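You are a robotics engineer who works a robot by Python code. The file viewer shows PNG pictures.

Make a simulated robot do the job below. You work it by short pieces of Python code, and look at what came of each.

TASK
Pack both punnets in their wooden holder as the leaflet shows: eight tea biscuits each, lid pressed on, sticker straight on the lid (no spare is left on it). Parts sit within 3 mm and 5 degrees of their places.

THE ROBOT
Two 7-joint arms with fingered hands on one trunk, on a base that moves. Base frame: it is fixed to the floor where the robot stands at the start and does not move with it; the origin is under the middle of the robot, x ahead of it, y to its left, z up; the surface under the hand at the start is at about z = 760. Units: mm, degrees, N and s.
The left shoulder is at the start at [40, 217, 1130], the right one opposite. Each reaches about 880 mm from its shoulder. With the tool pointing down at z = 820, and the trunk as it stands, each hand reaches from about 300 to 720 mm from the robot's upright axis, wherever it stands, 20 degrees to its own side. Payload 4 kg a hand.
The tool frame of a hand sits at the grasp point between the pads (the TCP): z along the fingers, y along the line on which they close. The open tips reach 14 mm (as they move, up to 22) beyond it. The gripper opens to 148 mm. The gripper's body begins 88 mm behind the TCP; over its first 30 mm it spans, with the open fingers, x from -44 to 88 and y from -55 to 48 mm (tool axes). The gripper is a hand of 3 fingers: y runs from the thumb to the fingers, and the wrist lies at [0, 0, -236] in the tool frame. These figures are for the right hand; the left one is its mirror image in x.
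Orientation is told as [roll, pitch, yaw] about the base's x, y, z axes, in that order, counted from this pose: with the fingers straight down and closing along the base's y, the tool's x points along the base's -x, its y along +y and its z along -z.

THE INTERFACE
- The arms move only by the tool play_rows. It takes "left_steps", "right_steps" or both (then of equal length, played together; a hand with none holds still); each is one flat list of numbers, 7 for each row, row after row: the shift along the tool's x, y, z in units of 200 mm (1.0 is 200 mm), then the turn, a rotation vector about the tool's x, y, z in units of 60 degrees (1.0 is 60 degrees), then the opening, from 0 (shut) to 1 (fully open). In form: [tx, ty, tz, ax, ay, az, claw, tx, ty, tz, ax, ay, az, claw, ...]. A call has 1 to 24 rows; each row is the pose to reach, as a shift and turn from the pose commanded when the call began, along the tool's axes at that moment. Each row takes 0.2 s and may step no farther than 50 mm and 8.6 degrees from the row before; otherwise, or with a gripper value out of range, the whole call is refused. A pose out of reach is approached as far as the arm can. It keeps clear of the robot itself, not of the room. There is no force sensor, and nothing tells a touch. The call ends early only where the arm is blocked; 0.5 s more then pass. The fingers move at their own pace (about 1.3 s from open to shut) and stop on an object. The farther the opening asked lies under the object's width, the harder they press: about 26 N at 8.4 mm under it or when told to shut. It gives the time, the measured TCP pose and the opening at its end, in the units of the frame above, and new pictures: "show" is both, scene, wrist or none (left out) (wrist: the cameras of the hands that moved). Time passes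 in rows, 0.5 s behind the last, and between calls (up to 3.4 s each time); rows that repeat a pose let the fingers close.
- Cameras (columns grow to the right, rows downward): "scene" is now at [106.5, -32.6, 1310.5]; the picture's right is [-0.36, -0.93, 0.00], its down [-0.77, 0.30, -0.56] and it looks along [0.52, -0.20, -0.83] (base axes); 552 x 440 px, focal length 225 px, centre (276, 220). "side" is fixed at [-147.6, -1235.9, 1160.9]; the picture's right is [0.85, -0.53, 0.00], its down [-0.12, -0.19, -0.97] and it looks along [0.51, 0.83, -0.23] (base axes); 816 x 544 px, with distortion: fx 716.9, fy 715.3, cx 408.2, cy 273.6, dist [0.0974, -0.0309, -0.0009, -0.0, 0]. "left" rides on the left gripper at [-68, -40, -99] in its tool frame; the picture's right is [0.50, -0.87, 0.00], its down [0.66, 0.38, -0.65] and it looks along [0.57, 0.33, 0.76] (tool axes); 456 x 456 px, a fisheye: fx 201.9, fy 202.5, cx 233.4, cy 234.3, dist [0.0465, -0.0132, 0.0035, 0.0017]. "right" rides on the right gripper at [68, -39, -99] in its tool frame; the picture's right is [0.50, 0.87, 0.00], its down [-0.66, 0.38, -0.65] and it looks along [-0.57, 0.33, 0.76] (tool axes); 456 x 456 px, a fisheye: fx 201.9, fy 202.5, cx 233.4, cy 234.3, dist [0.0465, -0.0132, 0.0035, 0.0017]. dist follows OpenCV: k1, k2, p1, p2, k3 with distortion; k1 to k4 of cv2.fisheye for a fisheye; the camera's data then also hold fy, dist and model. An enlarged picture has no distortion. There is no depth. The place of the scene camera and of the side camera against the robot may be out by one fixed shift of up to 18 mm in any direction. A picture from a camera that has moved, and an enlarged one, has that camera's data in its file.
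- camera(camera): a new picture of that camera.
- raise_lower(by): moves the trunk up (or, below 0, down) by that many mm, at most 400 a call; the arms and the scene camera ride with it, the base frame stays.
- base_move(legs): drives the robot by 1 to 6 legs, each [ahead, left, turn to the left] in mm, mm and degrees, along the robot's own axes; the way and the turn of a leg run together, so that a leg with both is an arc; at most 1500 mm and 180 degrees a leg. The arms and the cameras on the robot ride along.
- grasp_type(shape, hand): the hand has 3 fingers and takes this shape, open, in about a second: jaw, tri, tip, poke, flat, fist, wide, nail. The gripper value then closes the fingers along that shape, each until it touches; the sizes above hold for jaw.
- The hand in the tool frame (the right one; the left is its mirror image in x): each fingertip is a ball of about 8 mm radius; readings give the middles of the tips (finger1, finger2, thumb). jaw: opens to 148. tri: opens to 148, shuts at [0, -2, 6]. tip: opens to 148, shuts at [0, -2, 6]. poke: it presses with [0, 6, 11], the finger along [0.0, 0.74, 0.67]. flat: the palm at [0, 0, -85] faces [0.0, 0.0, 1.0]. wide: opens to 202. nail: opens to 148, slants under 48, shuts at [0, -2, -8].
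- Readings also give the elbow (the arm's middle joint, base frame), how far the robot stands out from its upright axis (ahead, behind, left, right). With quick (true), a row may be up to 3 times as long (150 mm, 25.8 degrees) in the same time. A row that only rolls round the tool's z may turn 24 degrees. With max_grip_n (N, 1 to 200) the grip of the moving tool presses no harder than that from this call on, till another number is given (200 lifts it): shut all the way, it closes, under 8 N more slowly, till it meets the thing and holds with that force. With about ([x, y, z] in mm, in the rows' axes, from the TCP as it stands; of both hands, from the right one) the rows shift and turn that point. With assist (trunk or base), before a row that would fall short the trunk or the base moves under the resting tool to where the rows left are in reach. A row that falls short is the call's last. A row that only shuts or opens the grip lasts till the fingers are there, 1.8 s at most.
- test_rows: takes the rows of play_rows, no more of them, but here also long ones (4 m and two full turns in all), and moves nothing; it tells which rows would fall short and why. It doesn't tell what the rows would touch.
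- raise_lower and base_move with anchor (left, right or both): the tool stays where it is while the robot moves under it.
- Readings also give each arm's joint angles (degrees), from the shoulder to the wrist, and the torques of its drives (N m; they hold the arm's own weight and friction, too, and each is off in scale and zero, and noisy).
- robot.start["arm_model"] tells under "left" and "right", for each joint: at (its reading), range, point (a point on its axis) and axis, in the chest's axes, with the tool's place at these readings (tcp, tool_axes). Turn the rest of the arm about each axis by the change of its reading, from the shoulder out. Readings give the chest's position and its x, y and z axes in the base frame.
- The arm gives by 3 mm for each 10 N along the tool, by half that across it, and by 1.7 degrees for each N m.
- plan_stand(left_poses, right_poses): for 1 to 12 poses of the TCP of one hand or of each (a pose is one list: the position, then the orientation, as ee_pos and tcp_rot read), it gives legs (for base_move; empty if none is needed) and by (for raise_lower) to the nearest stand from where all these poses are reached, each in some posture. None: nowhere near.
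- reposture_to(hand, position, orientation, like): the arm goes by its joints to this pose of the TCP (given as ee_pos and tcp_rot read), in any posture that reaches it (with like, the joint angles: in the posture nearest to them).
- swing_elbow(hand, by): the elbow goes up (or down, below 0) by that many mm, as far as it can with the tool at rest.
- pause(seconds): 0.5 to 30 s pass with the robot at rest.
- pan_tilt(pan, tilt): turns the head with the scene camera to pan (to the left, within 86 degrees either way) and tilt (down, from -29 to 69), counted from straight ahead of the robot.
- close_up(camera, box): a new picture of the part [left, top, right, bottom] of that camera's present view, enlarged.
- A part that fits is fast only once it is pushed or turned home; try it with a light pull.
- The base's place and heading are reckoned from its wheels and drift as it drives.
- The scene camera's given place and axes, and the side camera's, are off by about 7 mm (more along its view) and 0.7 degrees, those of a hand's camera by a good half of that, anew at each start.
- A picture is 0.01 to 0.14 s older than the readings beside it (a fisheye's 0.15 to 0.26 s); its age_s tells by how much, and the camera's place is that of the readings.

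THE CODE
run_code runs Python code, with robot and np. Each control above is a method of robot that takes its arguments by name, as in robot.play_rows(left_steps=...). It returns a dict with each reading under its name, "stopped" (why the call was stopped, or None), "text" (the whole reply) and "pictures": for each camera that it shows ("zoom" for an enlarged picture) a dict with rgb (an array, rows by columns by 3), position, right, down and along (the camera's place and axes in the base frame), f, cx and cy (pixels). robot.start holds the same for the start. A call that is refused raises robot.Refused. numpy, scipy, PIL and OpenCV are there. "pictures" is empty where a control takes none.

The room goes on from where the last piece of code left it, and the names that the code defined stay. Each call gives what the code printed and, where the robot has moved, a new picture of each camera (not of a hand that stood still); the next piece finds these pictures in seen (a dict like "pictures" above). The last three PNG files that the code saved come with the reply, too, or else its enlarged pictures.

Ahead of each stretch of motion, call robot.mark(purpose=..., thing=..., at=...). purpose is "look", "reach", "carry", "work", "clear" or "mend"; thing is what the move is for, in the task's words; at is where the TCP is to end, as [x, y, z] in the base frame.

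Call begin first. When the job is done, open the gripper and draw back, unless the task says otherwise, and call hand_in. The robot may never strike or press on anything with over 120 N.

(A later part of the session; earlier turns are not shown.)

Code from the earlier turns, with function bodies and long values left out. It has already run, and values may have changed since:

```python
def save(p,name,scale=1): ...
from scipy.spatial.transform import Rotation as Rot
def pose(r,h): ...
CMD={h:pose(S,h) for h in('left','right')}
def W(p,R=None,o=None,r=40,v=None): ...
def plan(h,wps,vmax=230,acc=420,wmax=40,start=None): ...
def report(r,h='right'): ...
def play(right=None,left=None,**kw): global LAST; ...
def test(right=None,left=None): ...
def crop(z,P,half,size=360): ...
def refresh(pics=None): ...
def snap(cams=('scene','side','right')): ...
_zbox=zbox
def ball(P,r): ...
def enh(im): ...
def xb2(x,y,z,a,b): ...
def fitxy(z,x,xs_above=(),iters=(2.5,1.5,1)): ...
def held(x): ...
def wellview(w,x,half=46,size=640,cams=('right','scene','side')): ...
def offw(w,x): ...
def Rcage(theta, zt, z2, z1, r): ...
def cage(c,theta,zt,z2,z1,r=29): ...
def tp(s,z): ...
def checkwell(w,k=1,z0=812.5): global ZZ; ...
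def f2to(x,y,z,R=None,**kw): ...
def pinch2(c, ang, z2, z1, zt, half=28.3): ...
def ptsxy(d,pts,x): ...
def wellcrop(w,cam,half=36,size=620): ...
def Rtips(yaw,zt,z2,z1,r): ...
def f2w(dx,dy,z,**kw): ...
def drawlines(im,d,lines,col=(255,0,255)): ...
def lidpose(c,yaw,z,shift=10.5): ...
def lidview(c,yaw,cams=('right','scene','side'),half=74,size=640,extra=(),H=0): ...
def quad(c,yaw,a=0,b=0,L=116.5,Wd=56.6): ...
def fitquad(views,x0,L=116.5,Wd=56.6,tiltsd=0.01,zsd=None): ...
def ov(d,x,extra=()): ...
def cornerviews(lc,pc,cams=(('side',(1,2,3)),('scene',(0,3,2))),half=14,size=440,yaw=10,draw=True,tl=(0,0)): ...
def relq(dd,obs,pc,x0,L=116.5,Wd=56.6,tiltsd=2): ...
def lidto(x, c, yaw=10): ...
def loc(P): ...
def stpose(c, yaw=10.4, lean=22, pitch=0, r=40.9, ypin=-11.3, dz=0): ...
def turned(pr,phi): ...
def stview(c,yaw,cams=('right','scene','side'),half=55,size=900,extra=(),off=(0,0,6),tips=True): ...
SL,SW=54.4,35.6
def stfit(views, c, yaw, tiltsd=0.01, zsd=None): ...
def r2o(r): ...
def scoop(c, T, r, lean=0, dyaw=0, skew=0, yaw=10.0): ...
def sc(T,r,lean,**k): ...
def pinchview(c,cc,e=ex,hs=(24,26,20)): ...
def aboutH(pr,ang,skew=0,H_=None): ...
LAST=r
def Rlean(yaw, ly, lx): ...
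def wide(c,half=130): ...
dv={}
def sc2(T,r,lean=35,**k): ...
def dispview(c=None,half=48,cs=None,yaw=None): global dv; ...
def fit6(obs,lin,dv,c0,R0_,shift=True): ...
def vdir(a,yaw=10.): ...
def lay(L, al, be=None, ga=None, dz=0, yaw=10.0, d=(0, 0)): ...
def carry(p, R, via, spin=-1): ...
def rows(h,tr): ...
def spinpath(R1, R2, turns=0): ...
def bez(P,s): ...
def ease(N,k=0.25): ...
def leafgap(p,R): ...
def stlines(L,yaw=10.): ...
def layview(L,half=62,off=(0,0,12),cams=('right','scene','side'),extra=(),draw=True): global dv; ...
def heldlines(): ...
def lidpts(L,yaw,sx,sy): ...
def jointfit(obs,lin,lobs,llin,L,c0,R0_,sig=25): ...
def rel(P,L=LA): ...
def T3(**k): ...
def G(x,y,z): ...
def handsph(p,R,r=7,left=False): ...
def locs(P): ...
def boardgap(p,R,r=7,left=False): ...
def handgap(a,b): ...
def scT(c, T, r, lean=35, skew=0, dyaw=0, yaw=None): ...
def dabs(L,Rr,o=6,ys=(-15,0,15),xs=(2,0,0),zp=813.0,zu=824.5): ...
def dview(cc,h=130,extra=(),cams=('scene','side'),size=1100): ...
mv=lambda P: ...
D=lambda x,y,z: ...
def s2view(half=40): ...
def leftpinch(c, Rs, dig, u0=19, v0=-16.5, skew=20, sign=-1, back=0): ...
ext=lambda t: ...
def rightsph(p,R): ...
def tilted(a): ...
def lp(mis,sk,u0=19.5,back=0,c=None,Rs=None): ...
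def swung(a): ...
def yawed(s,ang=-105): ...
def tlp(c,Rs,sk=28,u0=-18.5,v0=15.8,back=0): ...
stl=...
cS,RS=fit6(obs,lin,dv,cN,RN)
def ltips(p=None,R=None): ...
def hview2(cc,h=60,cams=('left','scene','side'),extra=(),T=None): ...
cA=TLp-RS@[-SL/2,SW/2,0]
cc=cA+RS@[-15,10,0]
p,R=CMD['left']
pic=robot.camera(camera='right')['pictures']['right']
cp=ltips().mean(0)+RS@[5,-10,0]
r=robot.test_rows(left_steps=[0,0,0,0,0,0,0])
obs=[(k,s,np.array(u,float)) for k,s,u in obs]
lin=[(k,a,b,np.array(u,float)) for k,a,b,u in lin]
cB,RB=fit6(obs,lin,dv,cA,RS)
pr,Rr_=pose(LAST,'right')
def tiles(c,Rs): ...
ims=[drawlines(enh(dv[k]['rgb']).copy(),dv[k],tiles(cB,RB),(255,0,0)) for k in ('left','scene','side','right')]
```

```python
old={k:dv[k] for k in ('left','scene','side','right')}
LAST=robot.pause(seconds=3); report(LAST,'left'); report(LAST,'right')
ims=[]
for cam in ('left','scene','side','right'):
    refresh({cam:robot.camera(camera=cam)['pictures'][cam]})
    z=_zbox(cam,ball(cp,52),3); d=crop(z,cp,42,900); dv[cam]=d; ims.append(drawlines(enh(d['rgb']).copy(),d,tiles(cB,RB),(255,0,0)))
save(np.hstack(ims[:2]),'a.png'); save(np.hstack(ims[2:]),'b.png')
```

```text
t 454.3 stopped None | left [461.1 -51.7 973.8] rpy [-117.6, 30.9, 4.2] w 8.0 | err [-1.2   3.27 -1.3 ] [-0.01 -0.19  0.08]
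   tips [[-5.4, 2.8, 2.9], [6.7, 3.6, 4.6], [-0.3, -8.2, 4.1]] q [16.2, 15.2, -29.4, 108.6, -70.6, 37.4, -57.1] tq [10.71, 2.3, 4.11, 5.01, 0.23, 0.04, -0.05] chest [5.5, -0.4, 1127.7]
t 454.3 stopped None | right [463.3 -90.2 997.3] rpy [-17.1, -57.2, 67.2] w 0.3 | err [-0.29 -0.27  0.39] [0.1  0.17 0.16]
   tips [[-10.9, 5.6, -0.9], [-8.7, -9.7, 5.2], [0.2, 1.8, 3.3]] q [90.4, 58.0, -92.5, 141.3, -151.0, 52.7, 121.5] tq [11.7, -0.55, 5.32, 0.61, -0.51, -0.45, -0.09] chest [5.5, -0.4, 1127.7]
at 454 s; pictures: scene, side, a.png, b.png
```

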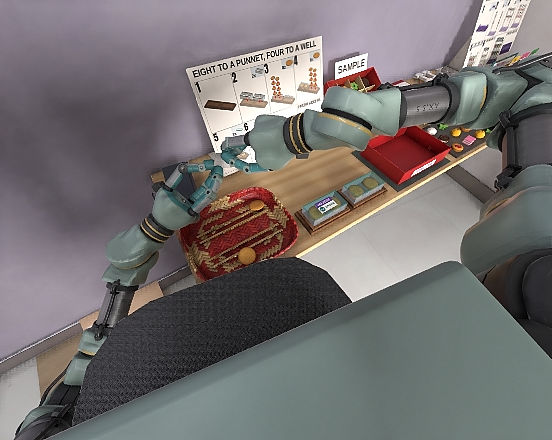

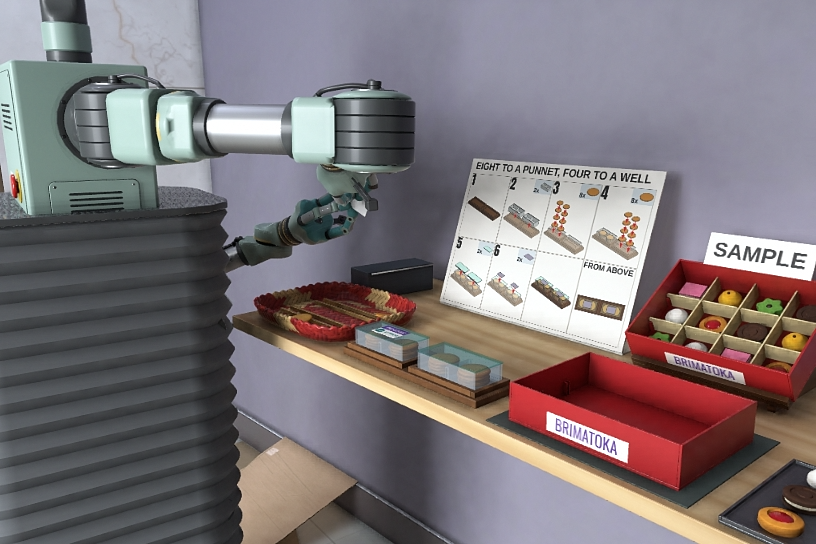

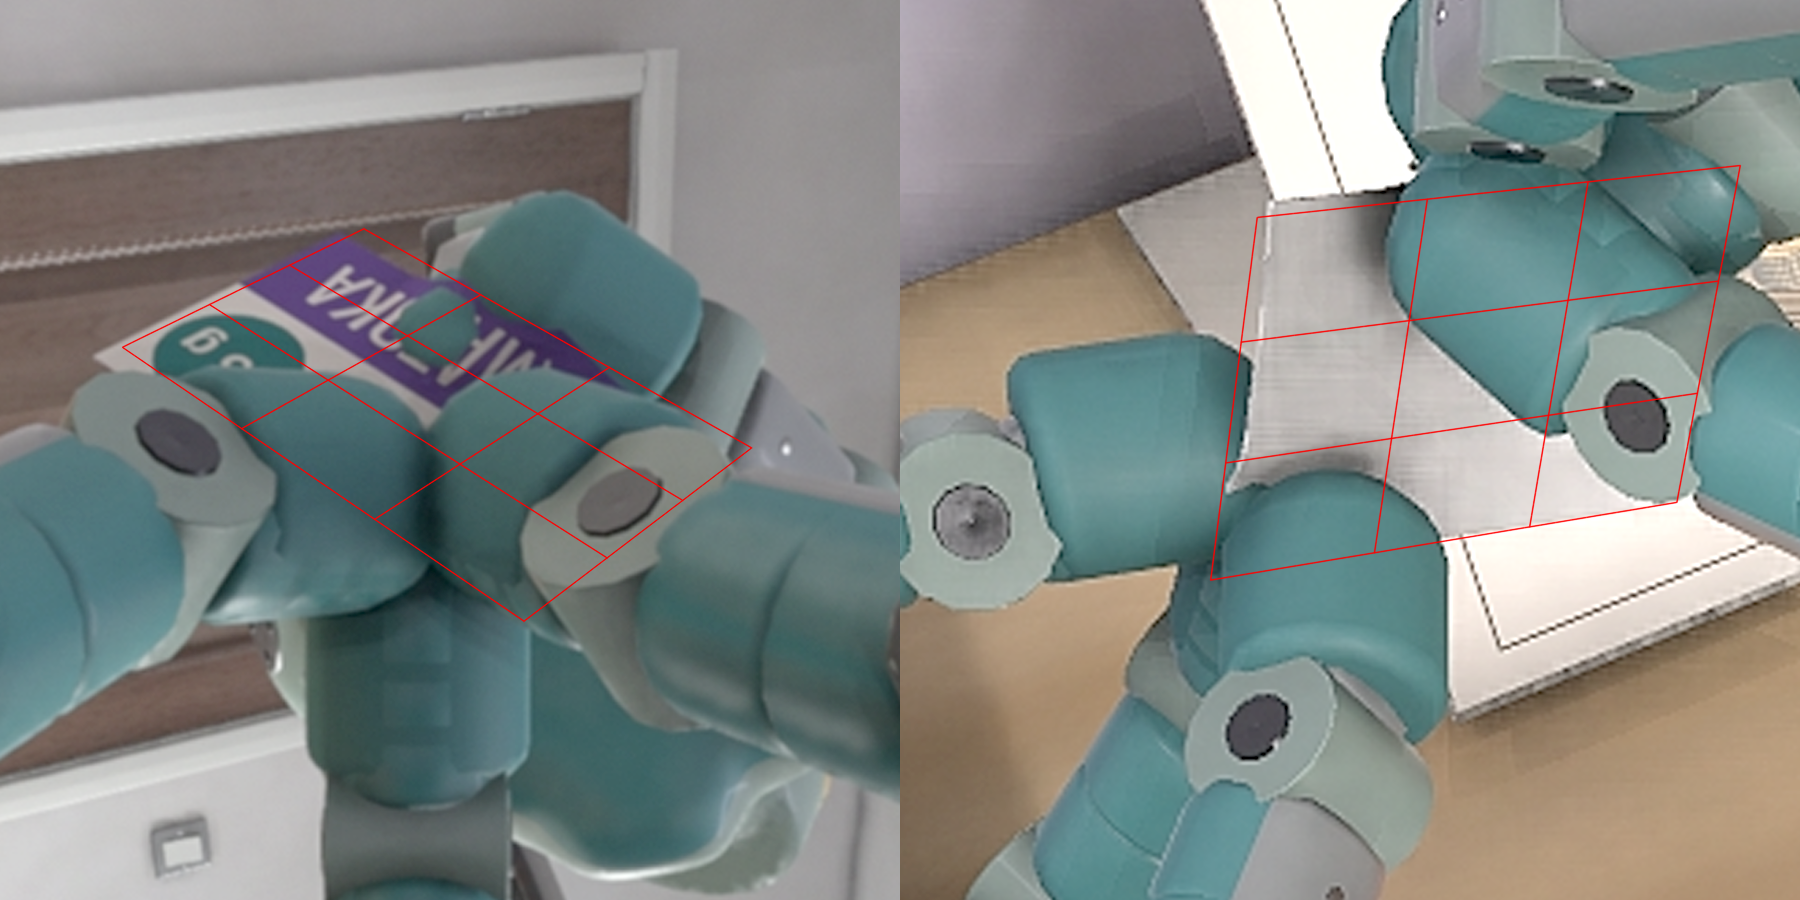

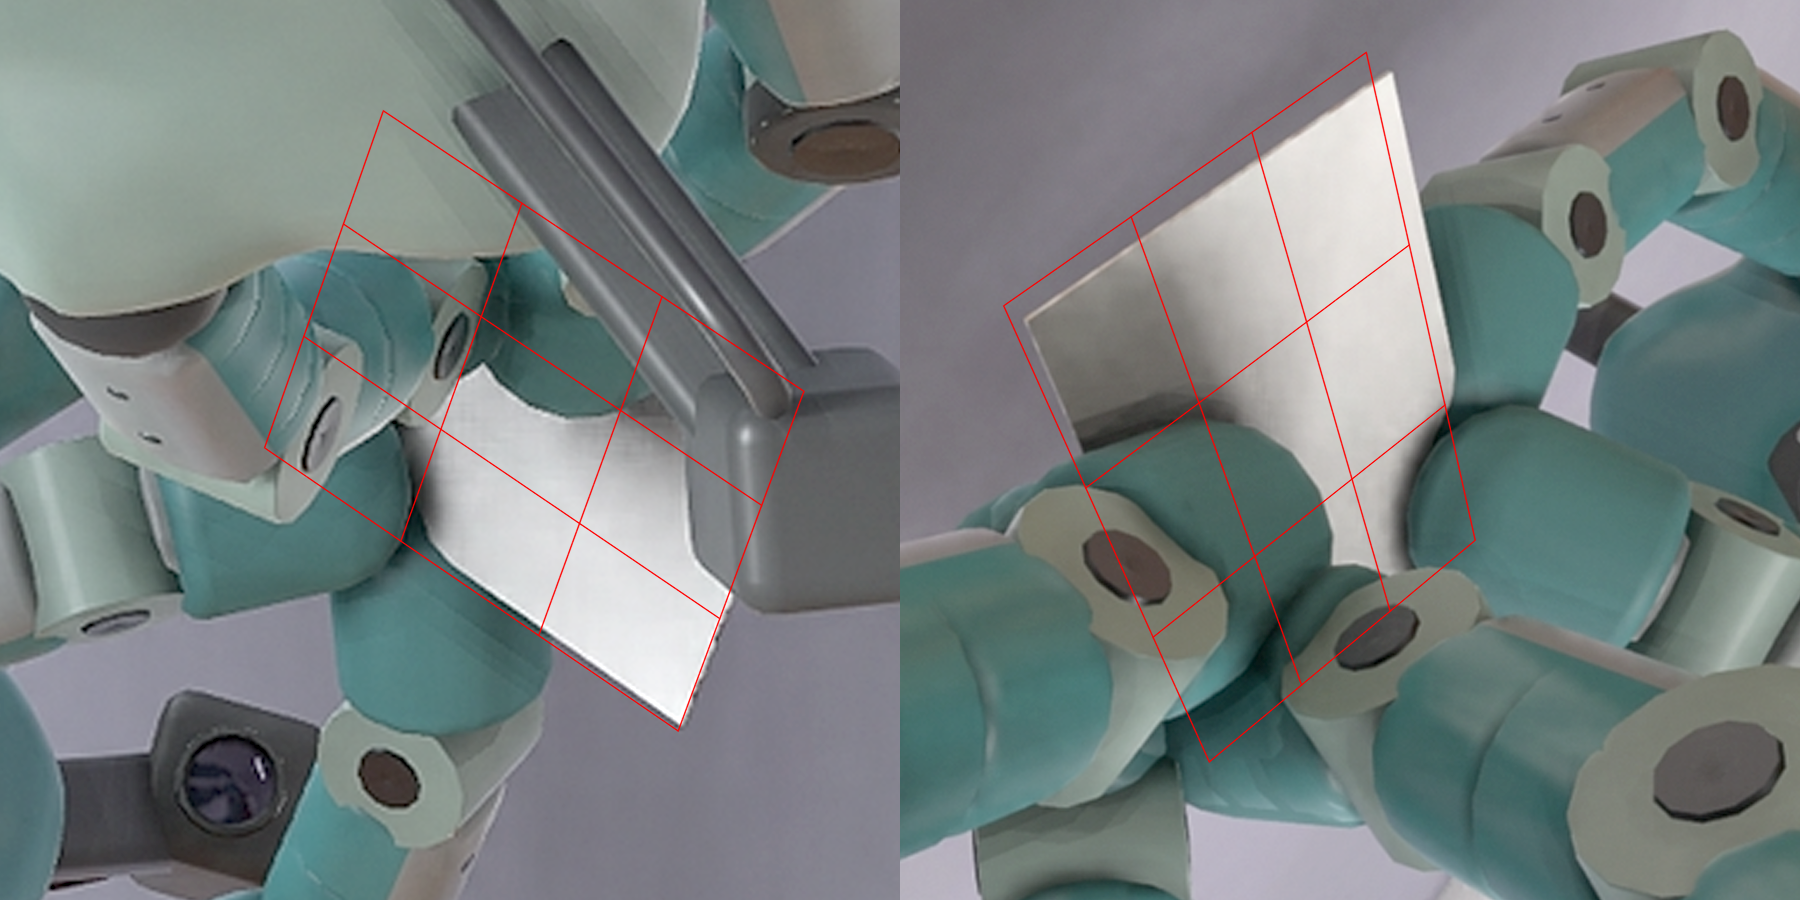

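```python
p,R=CMD['right']; q=p-12*RB[:,1]-2.5*RB[:,2]
tr=plan('right',[W(q,R,0)],vmax=15,acc=50); test(right=tr)
robot.mark(purpose='mend',thing='second sticker',at=[float(x) for x in q])
play(right=tr); report(LAST,'left')
def four(cp,h=42,lines=None):
    ims=[]
    for cam in ('left','scene','side','right'):
        refresh({cam:robot.camera(camera=cam)['pictures'][cam]})
        z=_zbox(cam,ball(cp,h+10),3); d=crop(z,cp,h,900); dv[cam]=d; ims.append(drawlines(enh(d['rgb']).copy(),d,lines or [],(255,0,0)))
    save(np.hstack(ims[:2]),'a.png'); save(np.hstack(ims[2:]),'b.png')
four(cp,42,tiles(cB,RB))
```

```text
7 rows: every row is in reach
right fingertips at the last pose, as now bent (base frame): [[460.0, -87.0, 1016.0], [476.0, -94.0, 1014.0], [464.0, -93.0, 1006.0]]
t 457.4 stopped None | right [ 462.5  -96.6 1008.5] rpy [-17.1, -57.2, 67.3] w 0.3 | err [-0.96 -1.24  0.6 ] [0.09 0.17 0.26]
   tips [[-12.2, 6.5, -1.0], [-8.8, -10.6, 4.1], [0.2, 1.8, 3.3]] q [92.2, 59.0, -91.9, 141.2, -147.5, 52.3, 119.9] tq [11.33, -0.04, 5.53, 0.22, -0.42, -0.58, -0.16] chest [5.5, -0.4, 1127.7]
t 457.4 stopped None | left [461.1 -51.8 973.9] rpy [-117.6, 30.9, 4.2] w 8.0 | err [-1.2   3.17 -1.2 ] [-0.01 -0.19  0.08]
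   tips [[-5.4, 2.8, 2.9], [6.7, 3.6, 4.6], [-0.3, -8.2, 4.1]] q [16.2, 15.2, -29.4, 108.6, -70.6, 37.4, -57.1] tq [10.43, 2.15, 4.08, 4.69, 0.25, 0.1, -0.04] chest [5.5, -0.4, 1127.7]
at 461 s; pictures: scene, right, side, a.png, b.png
```

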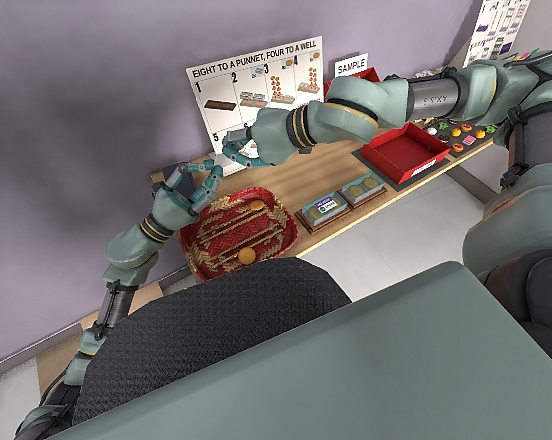

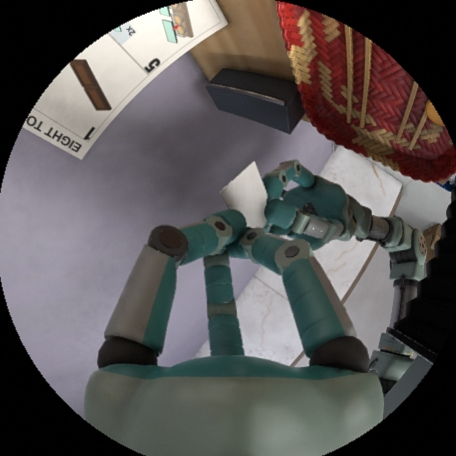

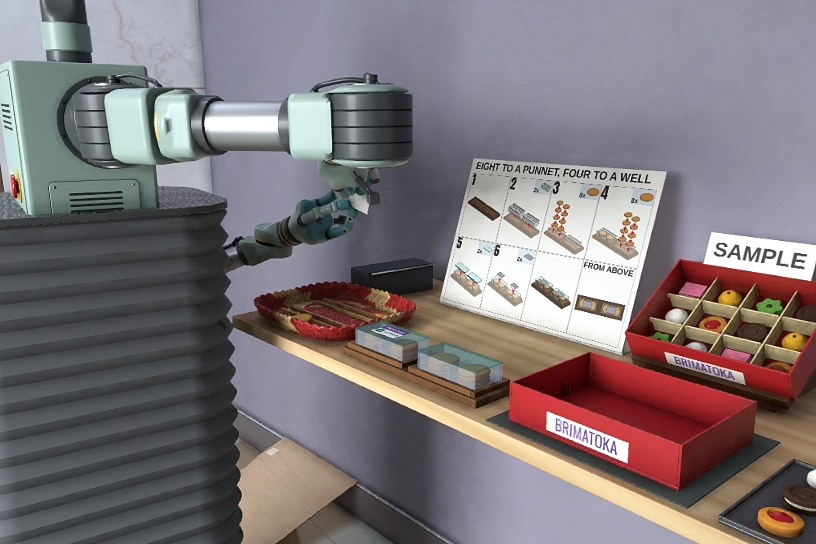

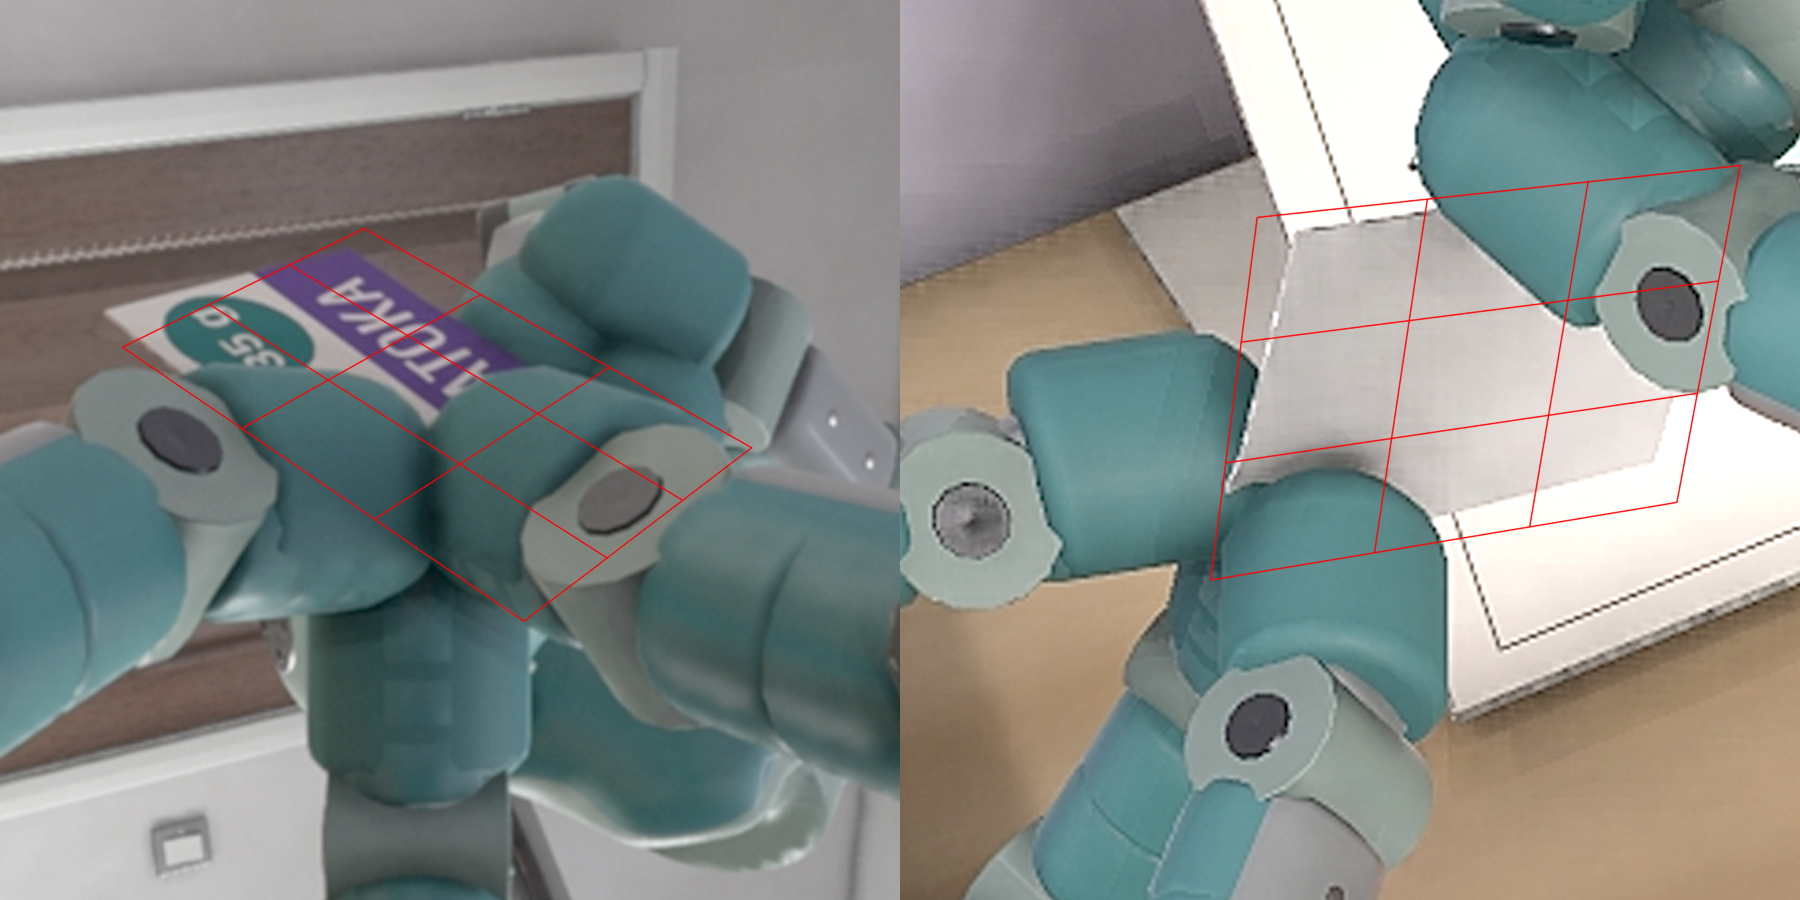

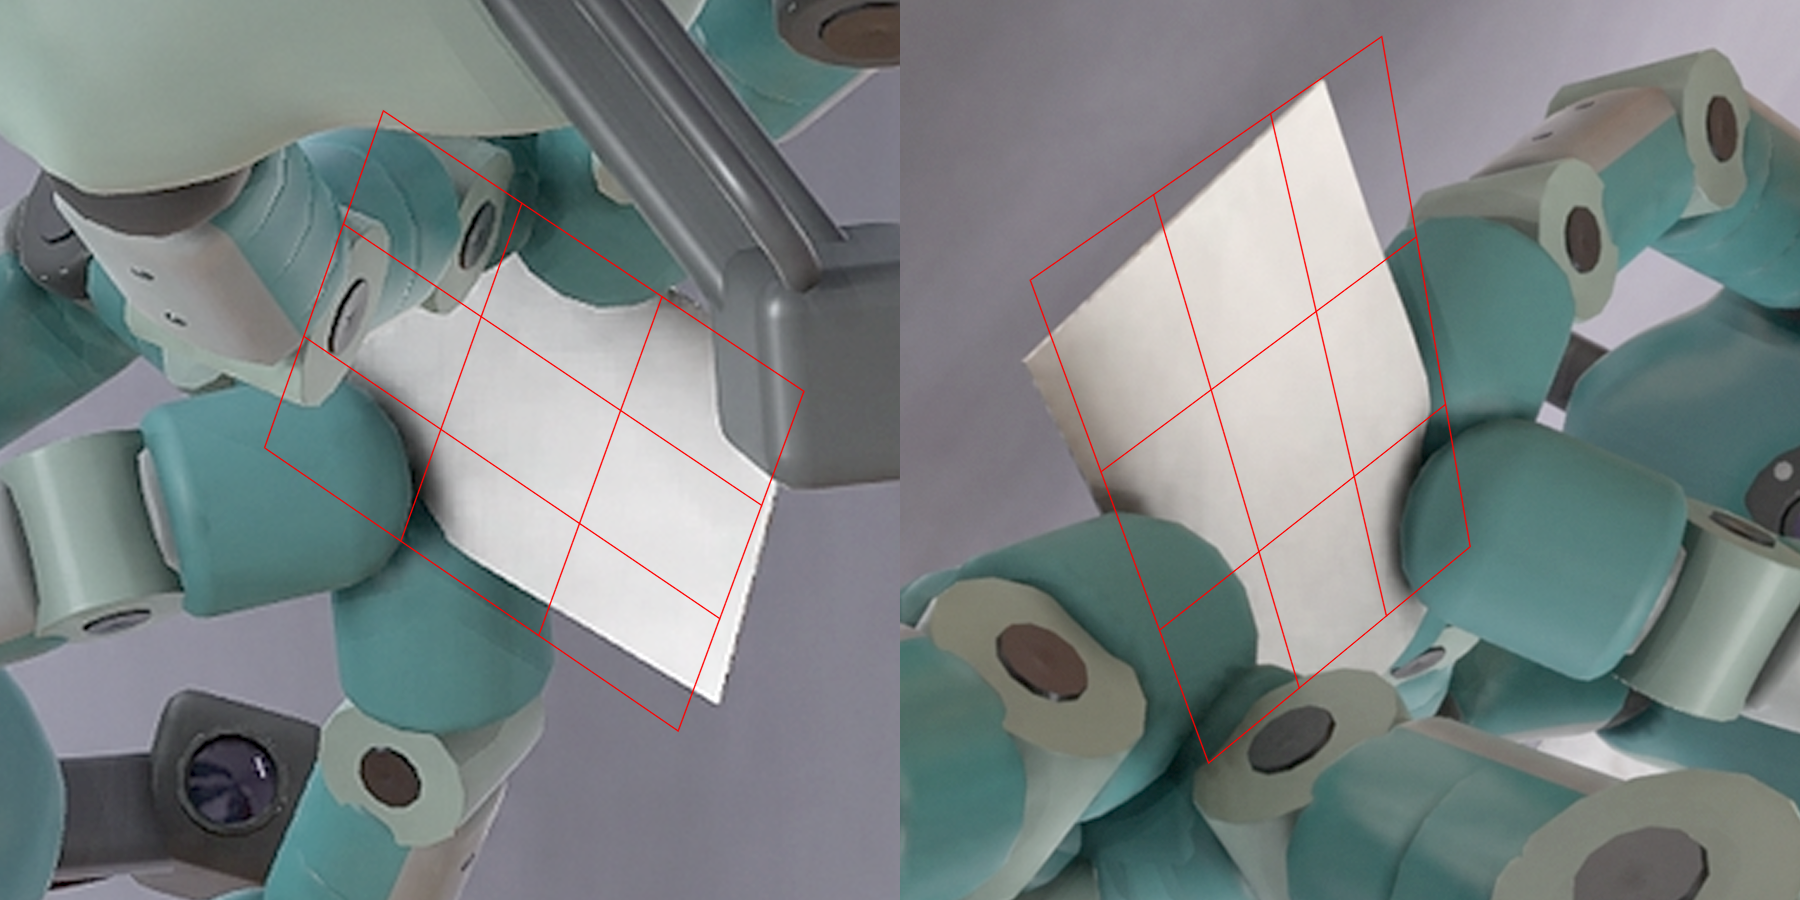

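```python
obs=[('left',(1,-1),(349,248)),('left',(1,1),(104,312)),('left',(1,None),(255,272)),('right',(1,1),(425,78)),('right',(1,-1),(123,360)),('scene',(-1,-1),(393,230)),('scene',(1,1),(752,461)),('side',(1,1),(719,705))]
obs=[(k,s,np.array(u,float)) for k,s,u in obs]
lin=[('right',(1,1),(-1,1),(515,330)),('right',(1,-1),(-1,-1),(195,505)),('scene',(1,1),(-1,1),(540,515)),('side',(1,1),(-1,1),(470,560)),('side',(1,1),(1,-1),(778,485)),('scene',(-1,-1),(1,-1),(535,211)),('scene',(-1,-1),(-1,1),(340,450))]
lin=[(k,a,b,np.array(u,float)) for k,a,b,u in lin]
cB,RB=fit6(obs,lin,dv,cB,RB)
print('left tips',[np.round(RB.T@(t-cB),1) for t in ltips()])
pl,Rl=pose(LAST,'left'); cL=Rl.T@(cB-pl); RL=Rl.T@RB; print(cL,RL,'back dir in sticker frame',-RB.T@Rl[:,2])
am=robot.start['arm_model']; print({k:(type(v)) for k,v in am.items()}); print(am['left'])
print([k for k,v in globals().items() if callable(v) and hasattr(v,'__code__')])
z=robot.close_up(camera='side',box=[555,250,650,345])['pictures']['zoom']; save(z,'a.png')
z=robot.close_up(camera='side',box=[435,220,590,330])['pictures']['zoom']; save(z,'b.png')
```

```text
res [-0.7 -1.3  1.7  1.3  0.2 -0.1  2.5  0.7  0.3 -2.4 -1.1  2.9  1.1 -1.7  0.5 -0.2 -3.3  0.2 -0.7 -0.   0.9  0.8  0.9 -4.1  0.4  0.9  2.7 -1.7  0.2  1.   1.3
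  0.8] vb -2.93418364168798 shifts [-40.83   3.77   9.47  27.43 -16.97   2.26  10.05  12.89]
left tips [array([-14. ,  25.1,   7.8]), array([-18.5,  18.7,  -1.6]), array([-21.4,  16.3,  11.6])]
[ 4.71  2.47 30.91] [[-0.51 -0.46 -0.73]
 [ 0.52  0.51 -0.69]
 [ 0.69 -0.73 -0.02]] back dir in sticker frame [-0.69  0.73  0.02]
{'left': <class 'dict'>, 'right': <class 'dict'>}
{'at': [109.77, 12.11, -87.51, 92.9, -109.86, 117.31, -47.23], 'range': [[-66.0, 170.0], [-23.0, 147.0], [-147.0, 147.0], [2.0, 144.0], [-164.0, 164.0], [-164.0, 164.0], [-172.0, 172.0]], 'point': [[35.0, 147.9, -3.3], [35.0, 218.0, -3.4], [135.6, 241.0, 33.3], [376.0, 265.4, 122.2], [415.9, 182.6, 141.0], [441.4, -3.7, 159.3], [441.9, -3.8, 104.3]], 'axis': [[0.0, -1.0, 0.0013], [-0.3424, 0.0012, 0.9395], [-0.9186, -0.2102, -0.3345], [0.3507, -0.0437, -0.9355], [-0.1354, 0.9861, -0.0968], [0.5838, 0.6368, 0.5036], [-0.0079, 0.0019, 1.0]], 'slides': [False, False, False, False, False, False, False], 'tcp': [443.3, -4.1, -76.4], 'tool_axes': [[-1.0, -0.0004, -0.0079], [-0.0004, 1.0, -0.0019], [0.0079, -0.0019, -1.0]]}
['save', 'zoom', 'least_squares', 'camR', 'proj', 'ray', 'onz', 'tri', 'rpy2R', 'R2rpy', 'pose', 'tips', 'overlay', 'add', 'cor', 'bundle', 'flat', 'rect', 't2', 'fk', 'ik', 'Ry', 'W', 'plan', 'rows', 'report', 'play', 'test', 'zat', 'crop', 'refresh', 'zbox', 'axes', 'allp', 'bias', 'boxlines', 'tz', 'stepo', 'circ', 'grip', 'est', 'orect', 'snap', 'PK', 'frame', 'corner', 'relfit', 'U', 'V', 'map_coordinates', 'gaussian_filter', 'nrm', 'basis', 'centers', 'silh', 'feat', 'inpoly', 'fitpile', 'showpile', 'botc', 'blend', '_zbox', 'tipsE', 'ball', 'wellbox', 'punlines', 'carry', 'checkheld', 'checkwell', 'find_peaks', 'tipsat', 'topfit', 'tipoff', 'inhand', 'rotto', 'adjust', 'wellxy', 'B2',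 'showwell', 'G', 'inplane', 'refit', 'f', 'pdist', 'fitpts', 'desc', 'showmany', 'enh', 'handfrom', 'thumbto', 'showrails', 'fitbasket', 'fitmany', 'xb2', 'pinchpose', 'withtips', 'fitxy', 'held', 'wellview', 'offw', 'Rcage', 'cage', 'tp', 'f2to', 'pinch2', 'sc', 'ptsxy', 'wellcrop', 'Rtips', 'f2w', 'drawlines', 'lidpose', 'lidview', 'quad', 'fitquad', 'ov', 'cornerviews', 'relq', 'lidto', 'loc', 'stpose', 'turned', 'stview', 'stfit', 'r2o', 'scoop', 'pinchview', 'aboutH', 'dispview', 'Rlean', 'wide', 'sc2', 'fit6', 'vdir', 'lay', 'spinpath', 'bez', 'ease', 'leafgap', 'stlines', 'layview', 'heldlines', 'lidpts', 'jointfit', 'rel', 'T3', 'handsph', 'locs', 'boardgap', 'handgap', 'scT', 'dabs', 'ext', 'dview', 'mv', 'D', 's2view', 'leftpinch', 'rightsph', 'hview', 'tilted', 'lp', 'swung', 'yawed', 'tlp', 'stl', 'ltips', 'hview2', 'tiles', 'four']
at 464 s; pictures: a.png, b.png
```

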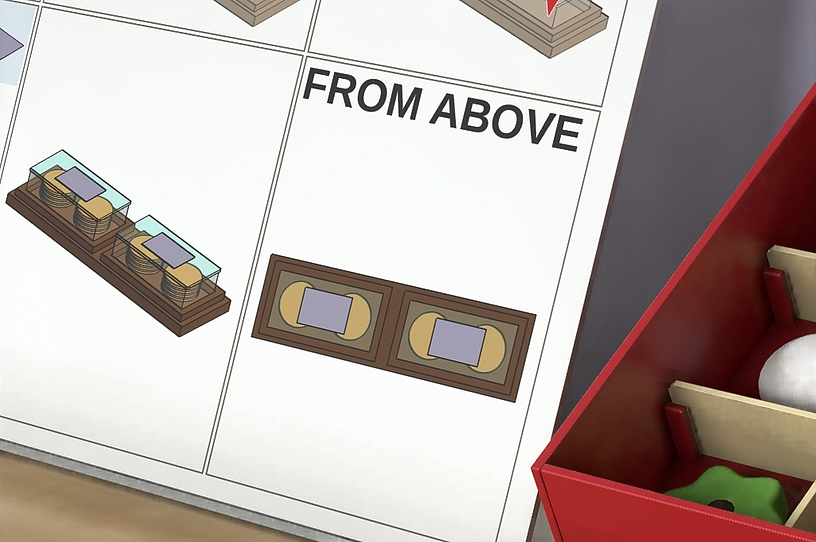

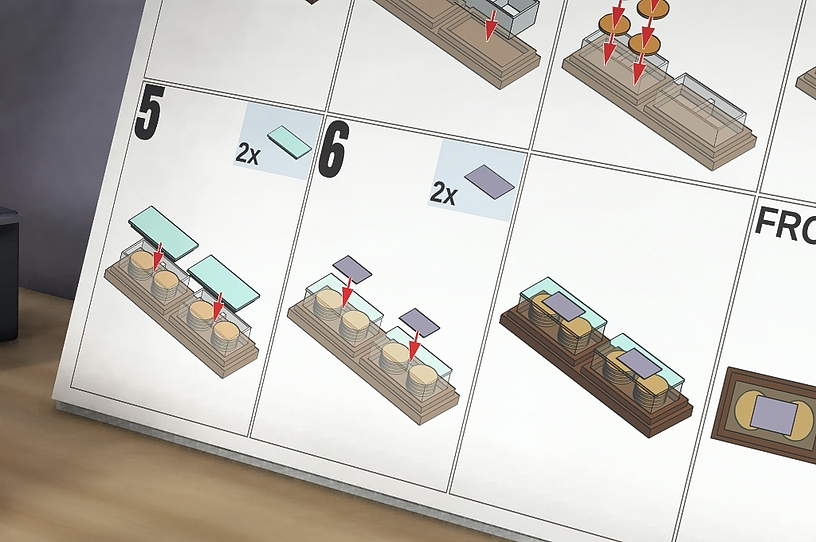

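```python
four(cp,42,tiles(cB,RB))
```

```text
at 469 s; pictures: a.png, b.png
```

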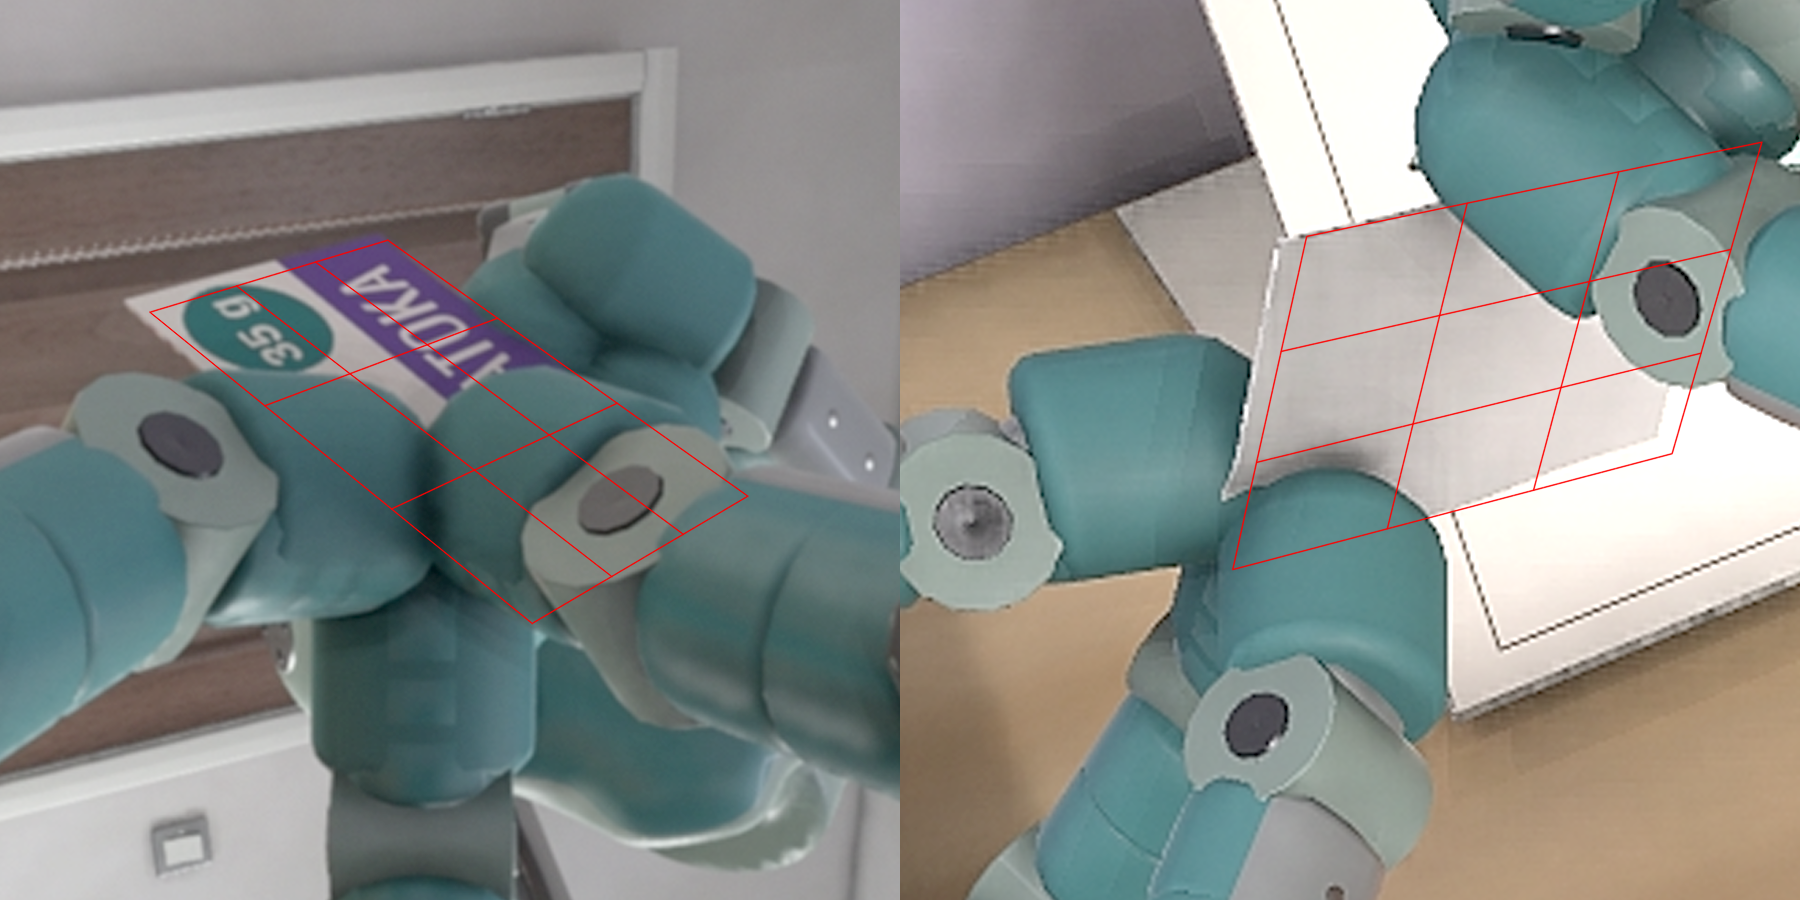

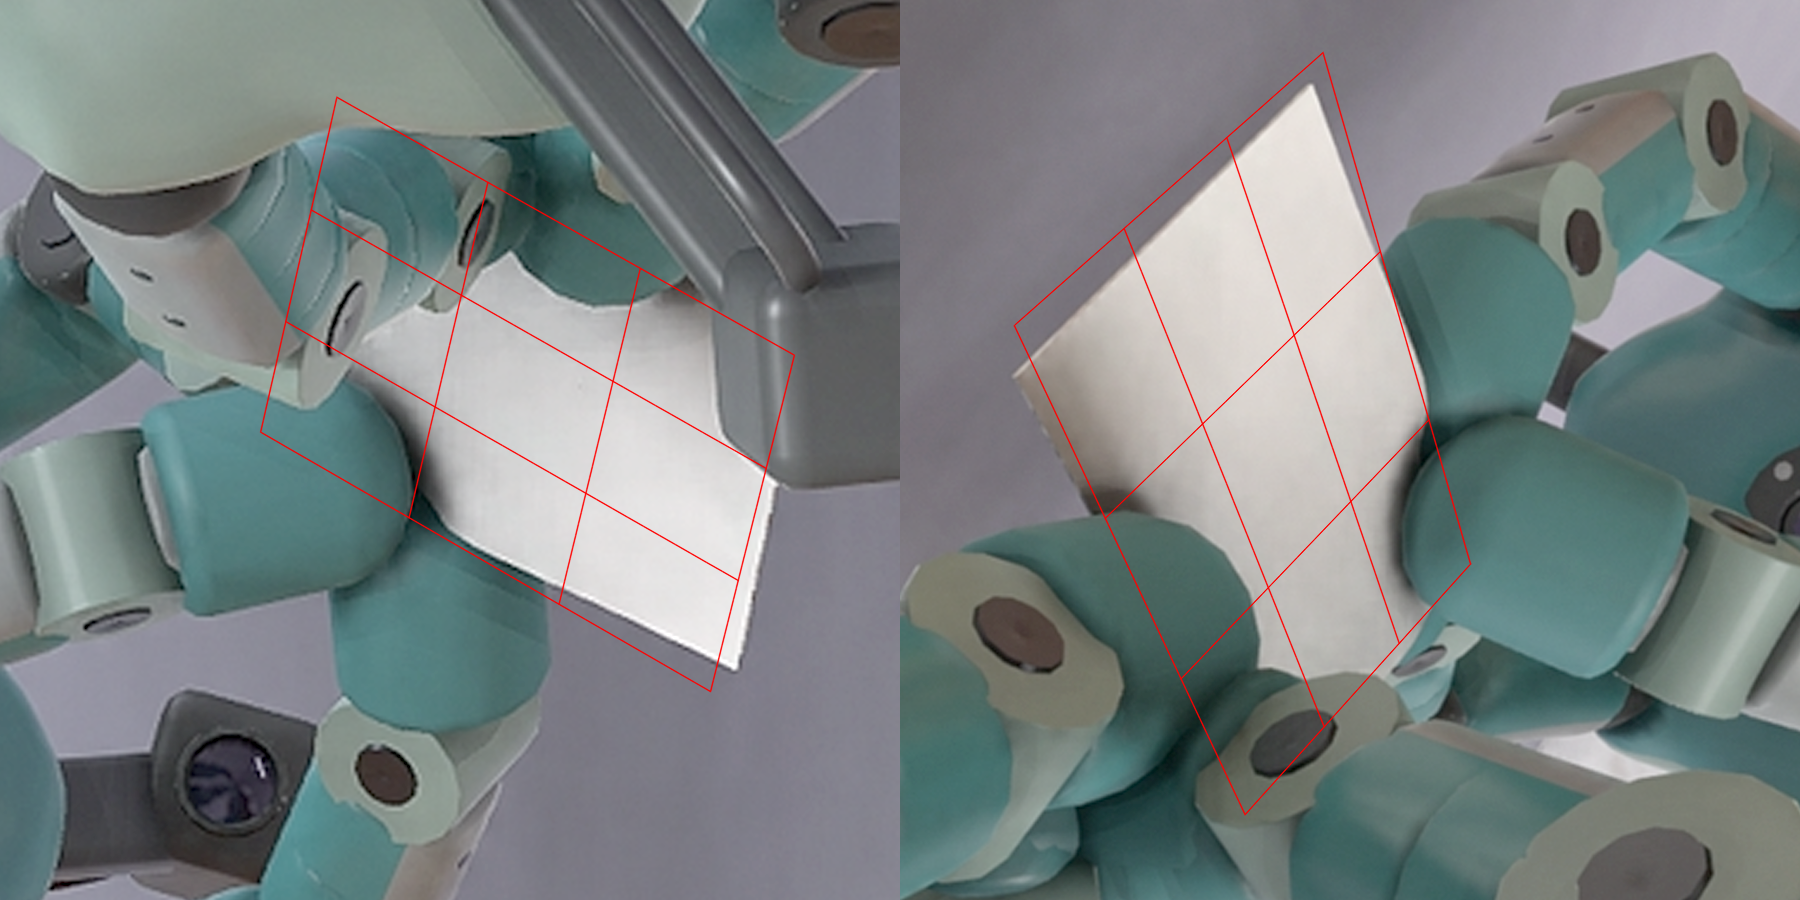

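```python
ims=[]
TRp=cB+RB@[SL/2-6,SW/2-4,0]
for i in range(6):
    z=_zbox('side',ball(TRp,30),3); d=crop(z,TRp,20,400); ims.append(drawlines(enh(d['rgb']).copy(),d,tiles(cB,RB),(255,0,0)))
save(np.vstack([np.hstack(ims[:3]),np.hstack(ims[3:])]),'a.png')
r=robot.camera(camera='left'); print(r['text'][:1500])
```

```text
taken
at 473 s; pictures: a.png
```

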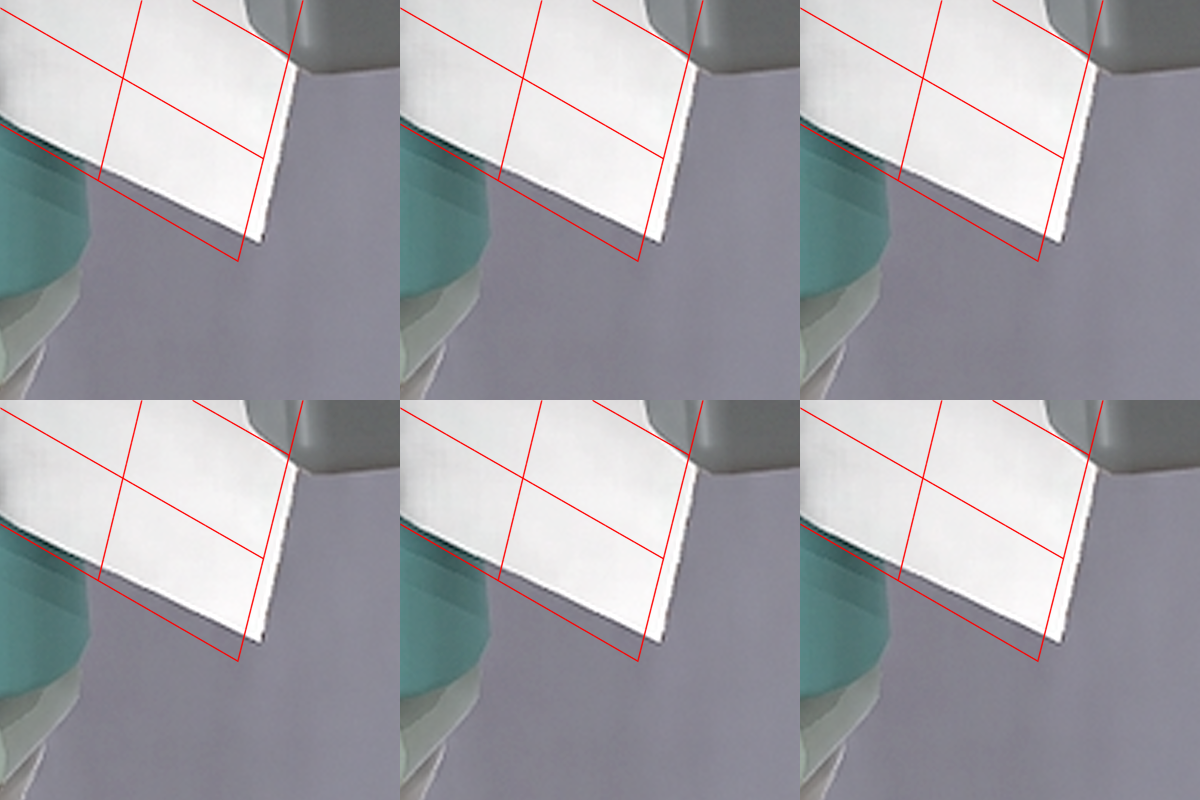

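```python
LAST=robot.pause(seconds=3); report(LAST,'left'); report(LAST,'right')
four(cp,42,tiles(cB,RB))
```

```text
t 478.1 stopped None | left [461.2 -51.8 973.9] rpy [-117.6, 30.9, 4.2] w 6.3 | err [-1.1   3.17 -1.2 ] [-0.01 -0.19  0.08]
   tips [[-6.2, 3.6, 3.8], [6.7, 3.6, 4.6], [-0.3, -8.2, 4.1]] q [16.2, 15.2, -29.4, 108.6, -70.6, 37.4, -57.1] tq [10.26, 1.49, 4.2, 4.94, 0.19, 0.16, -0.08] chest [5.5, -0.4, 1127.7]
t 478.1 stopped None | right [ 462.5  -96.7 1008.4] rpy [-17.1, -57.2, 67.3] w 0.3 | err [-0.96 -1.34  0.5 ] [0.09 0.17 0.26]
   tips [[-11.7, 6.9, 0.3], [-10.1, -10.2, 5.2], [0.3, 0.4, 4.5]] q [92.2, 59.0, -91.9, 141.2, -147.5, 52.3, 119.9] tq [11.9, -0.57, 5.61, 0.4, -0.51, -0.47, -0.12] chest [5.5, -0.4, 1127.7]
at 481 s; pictures: scene, side, a.png, b.png
```

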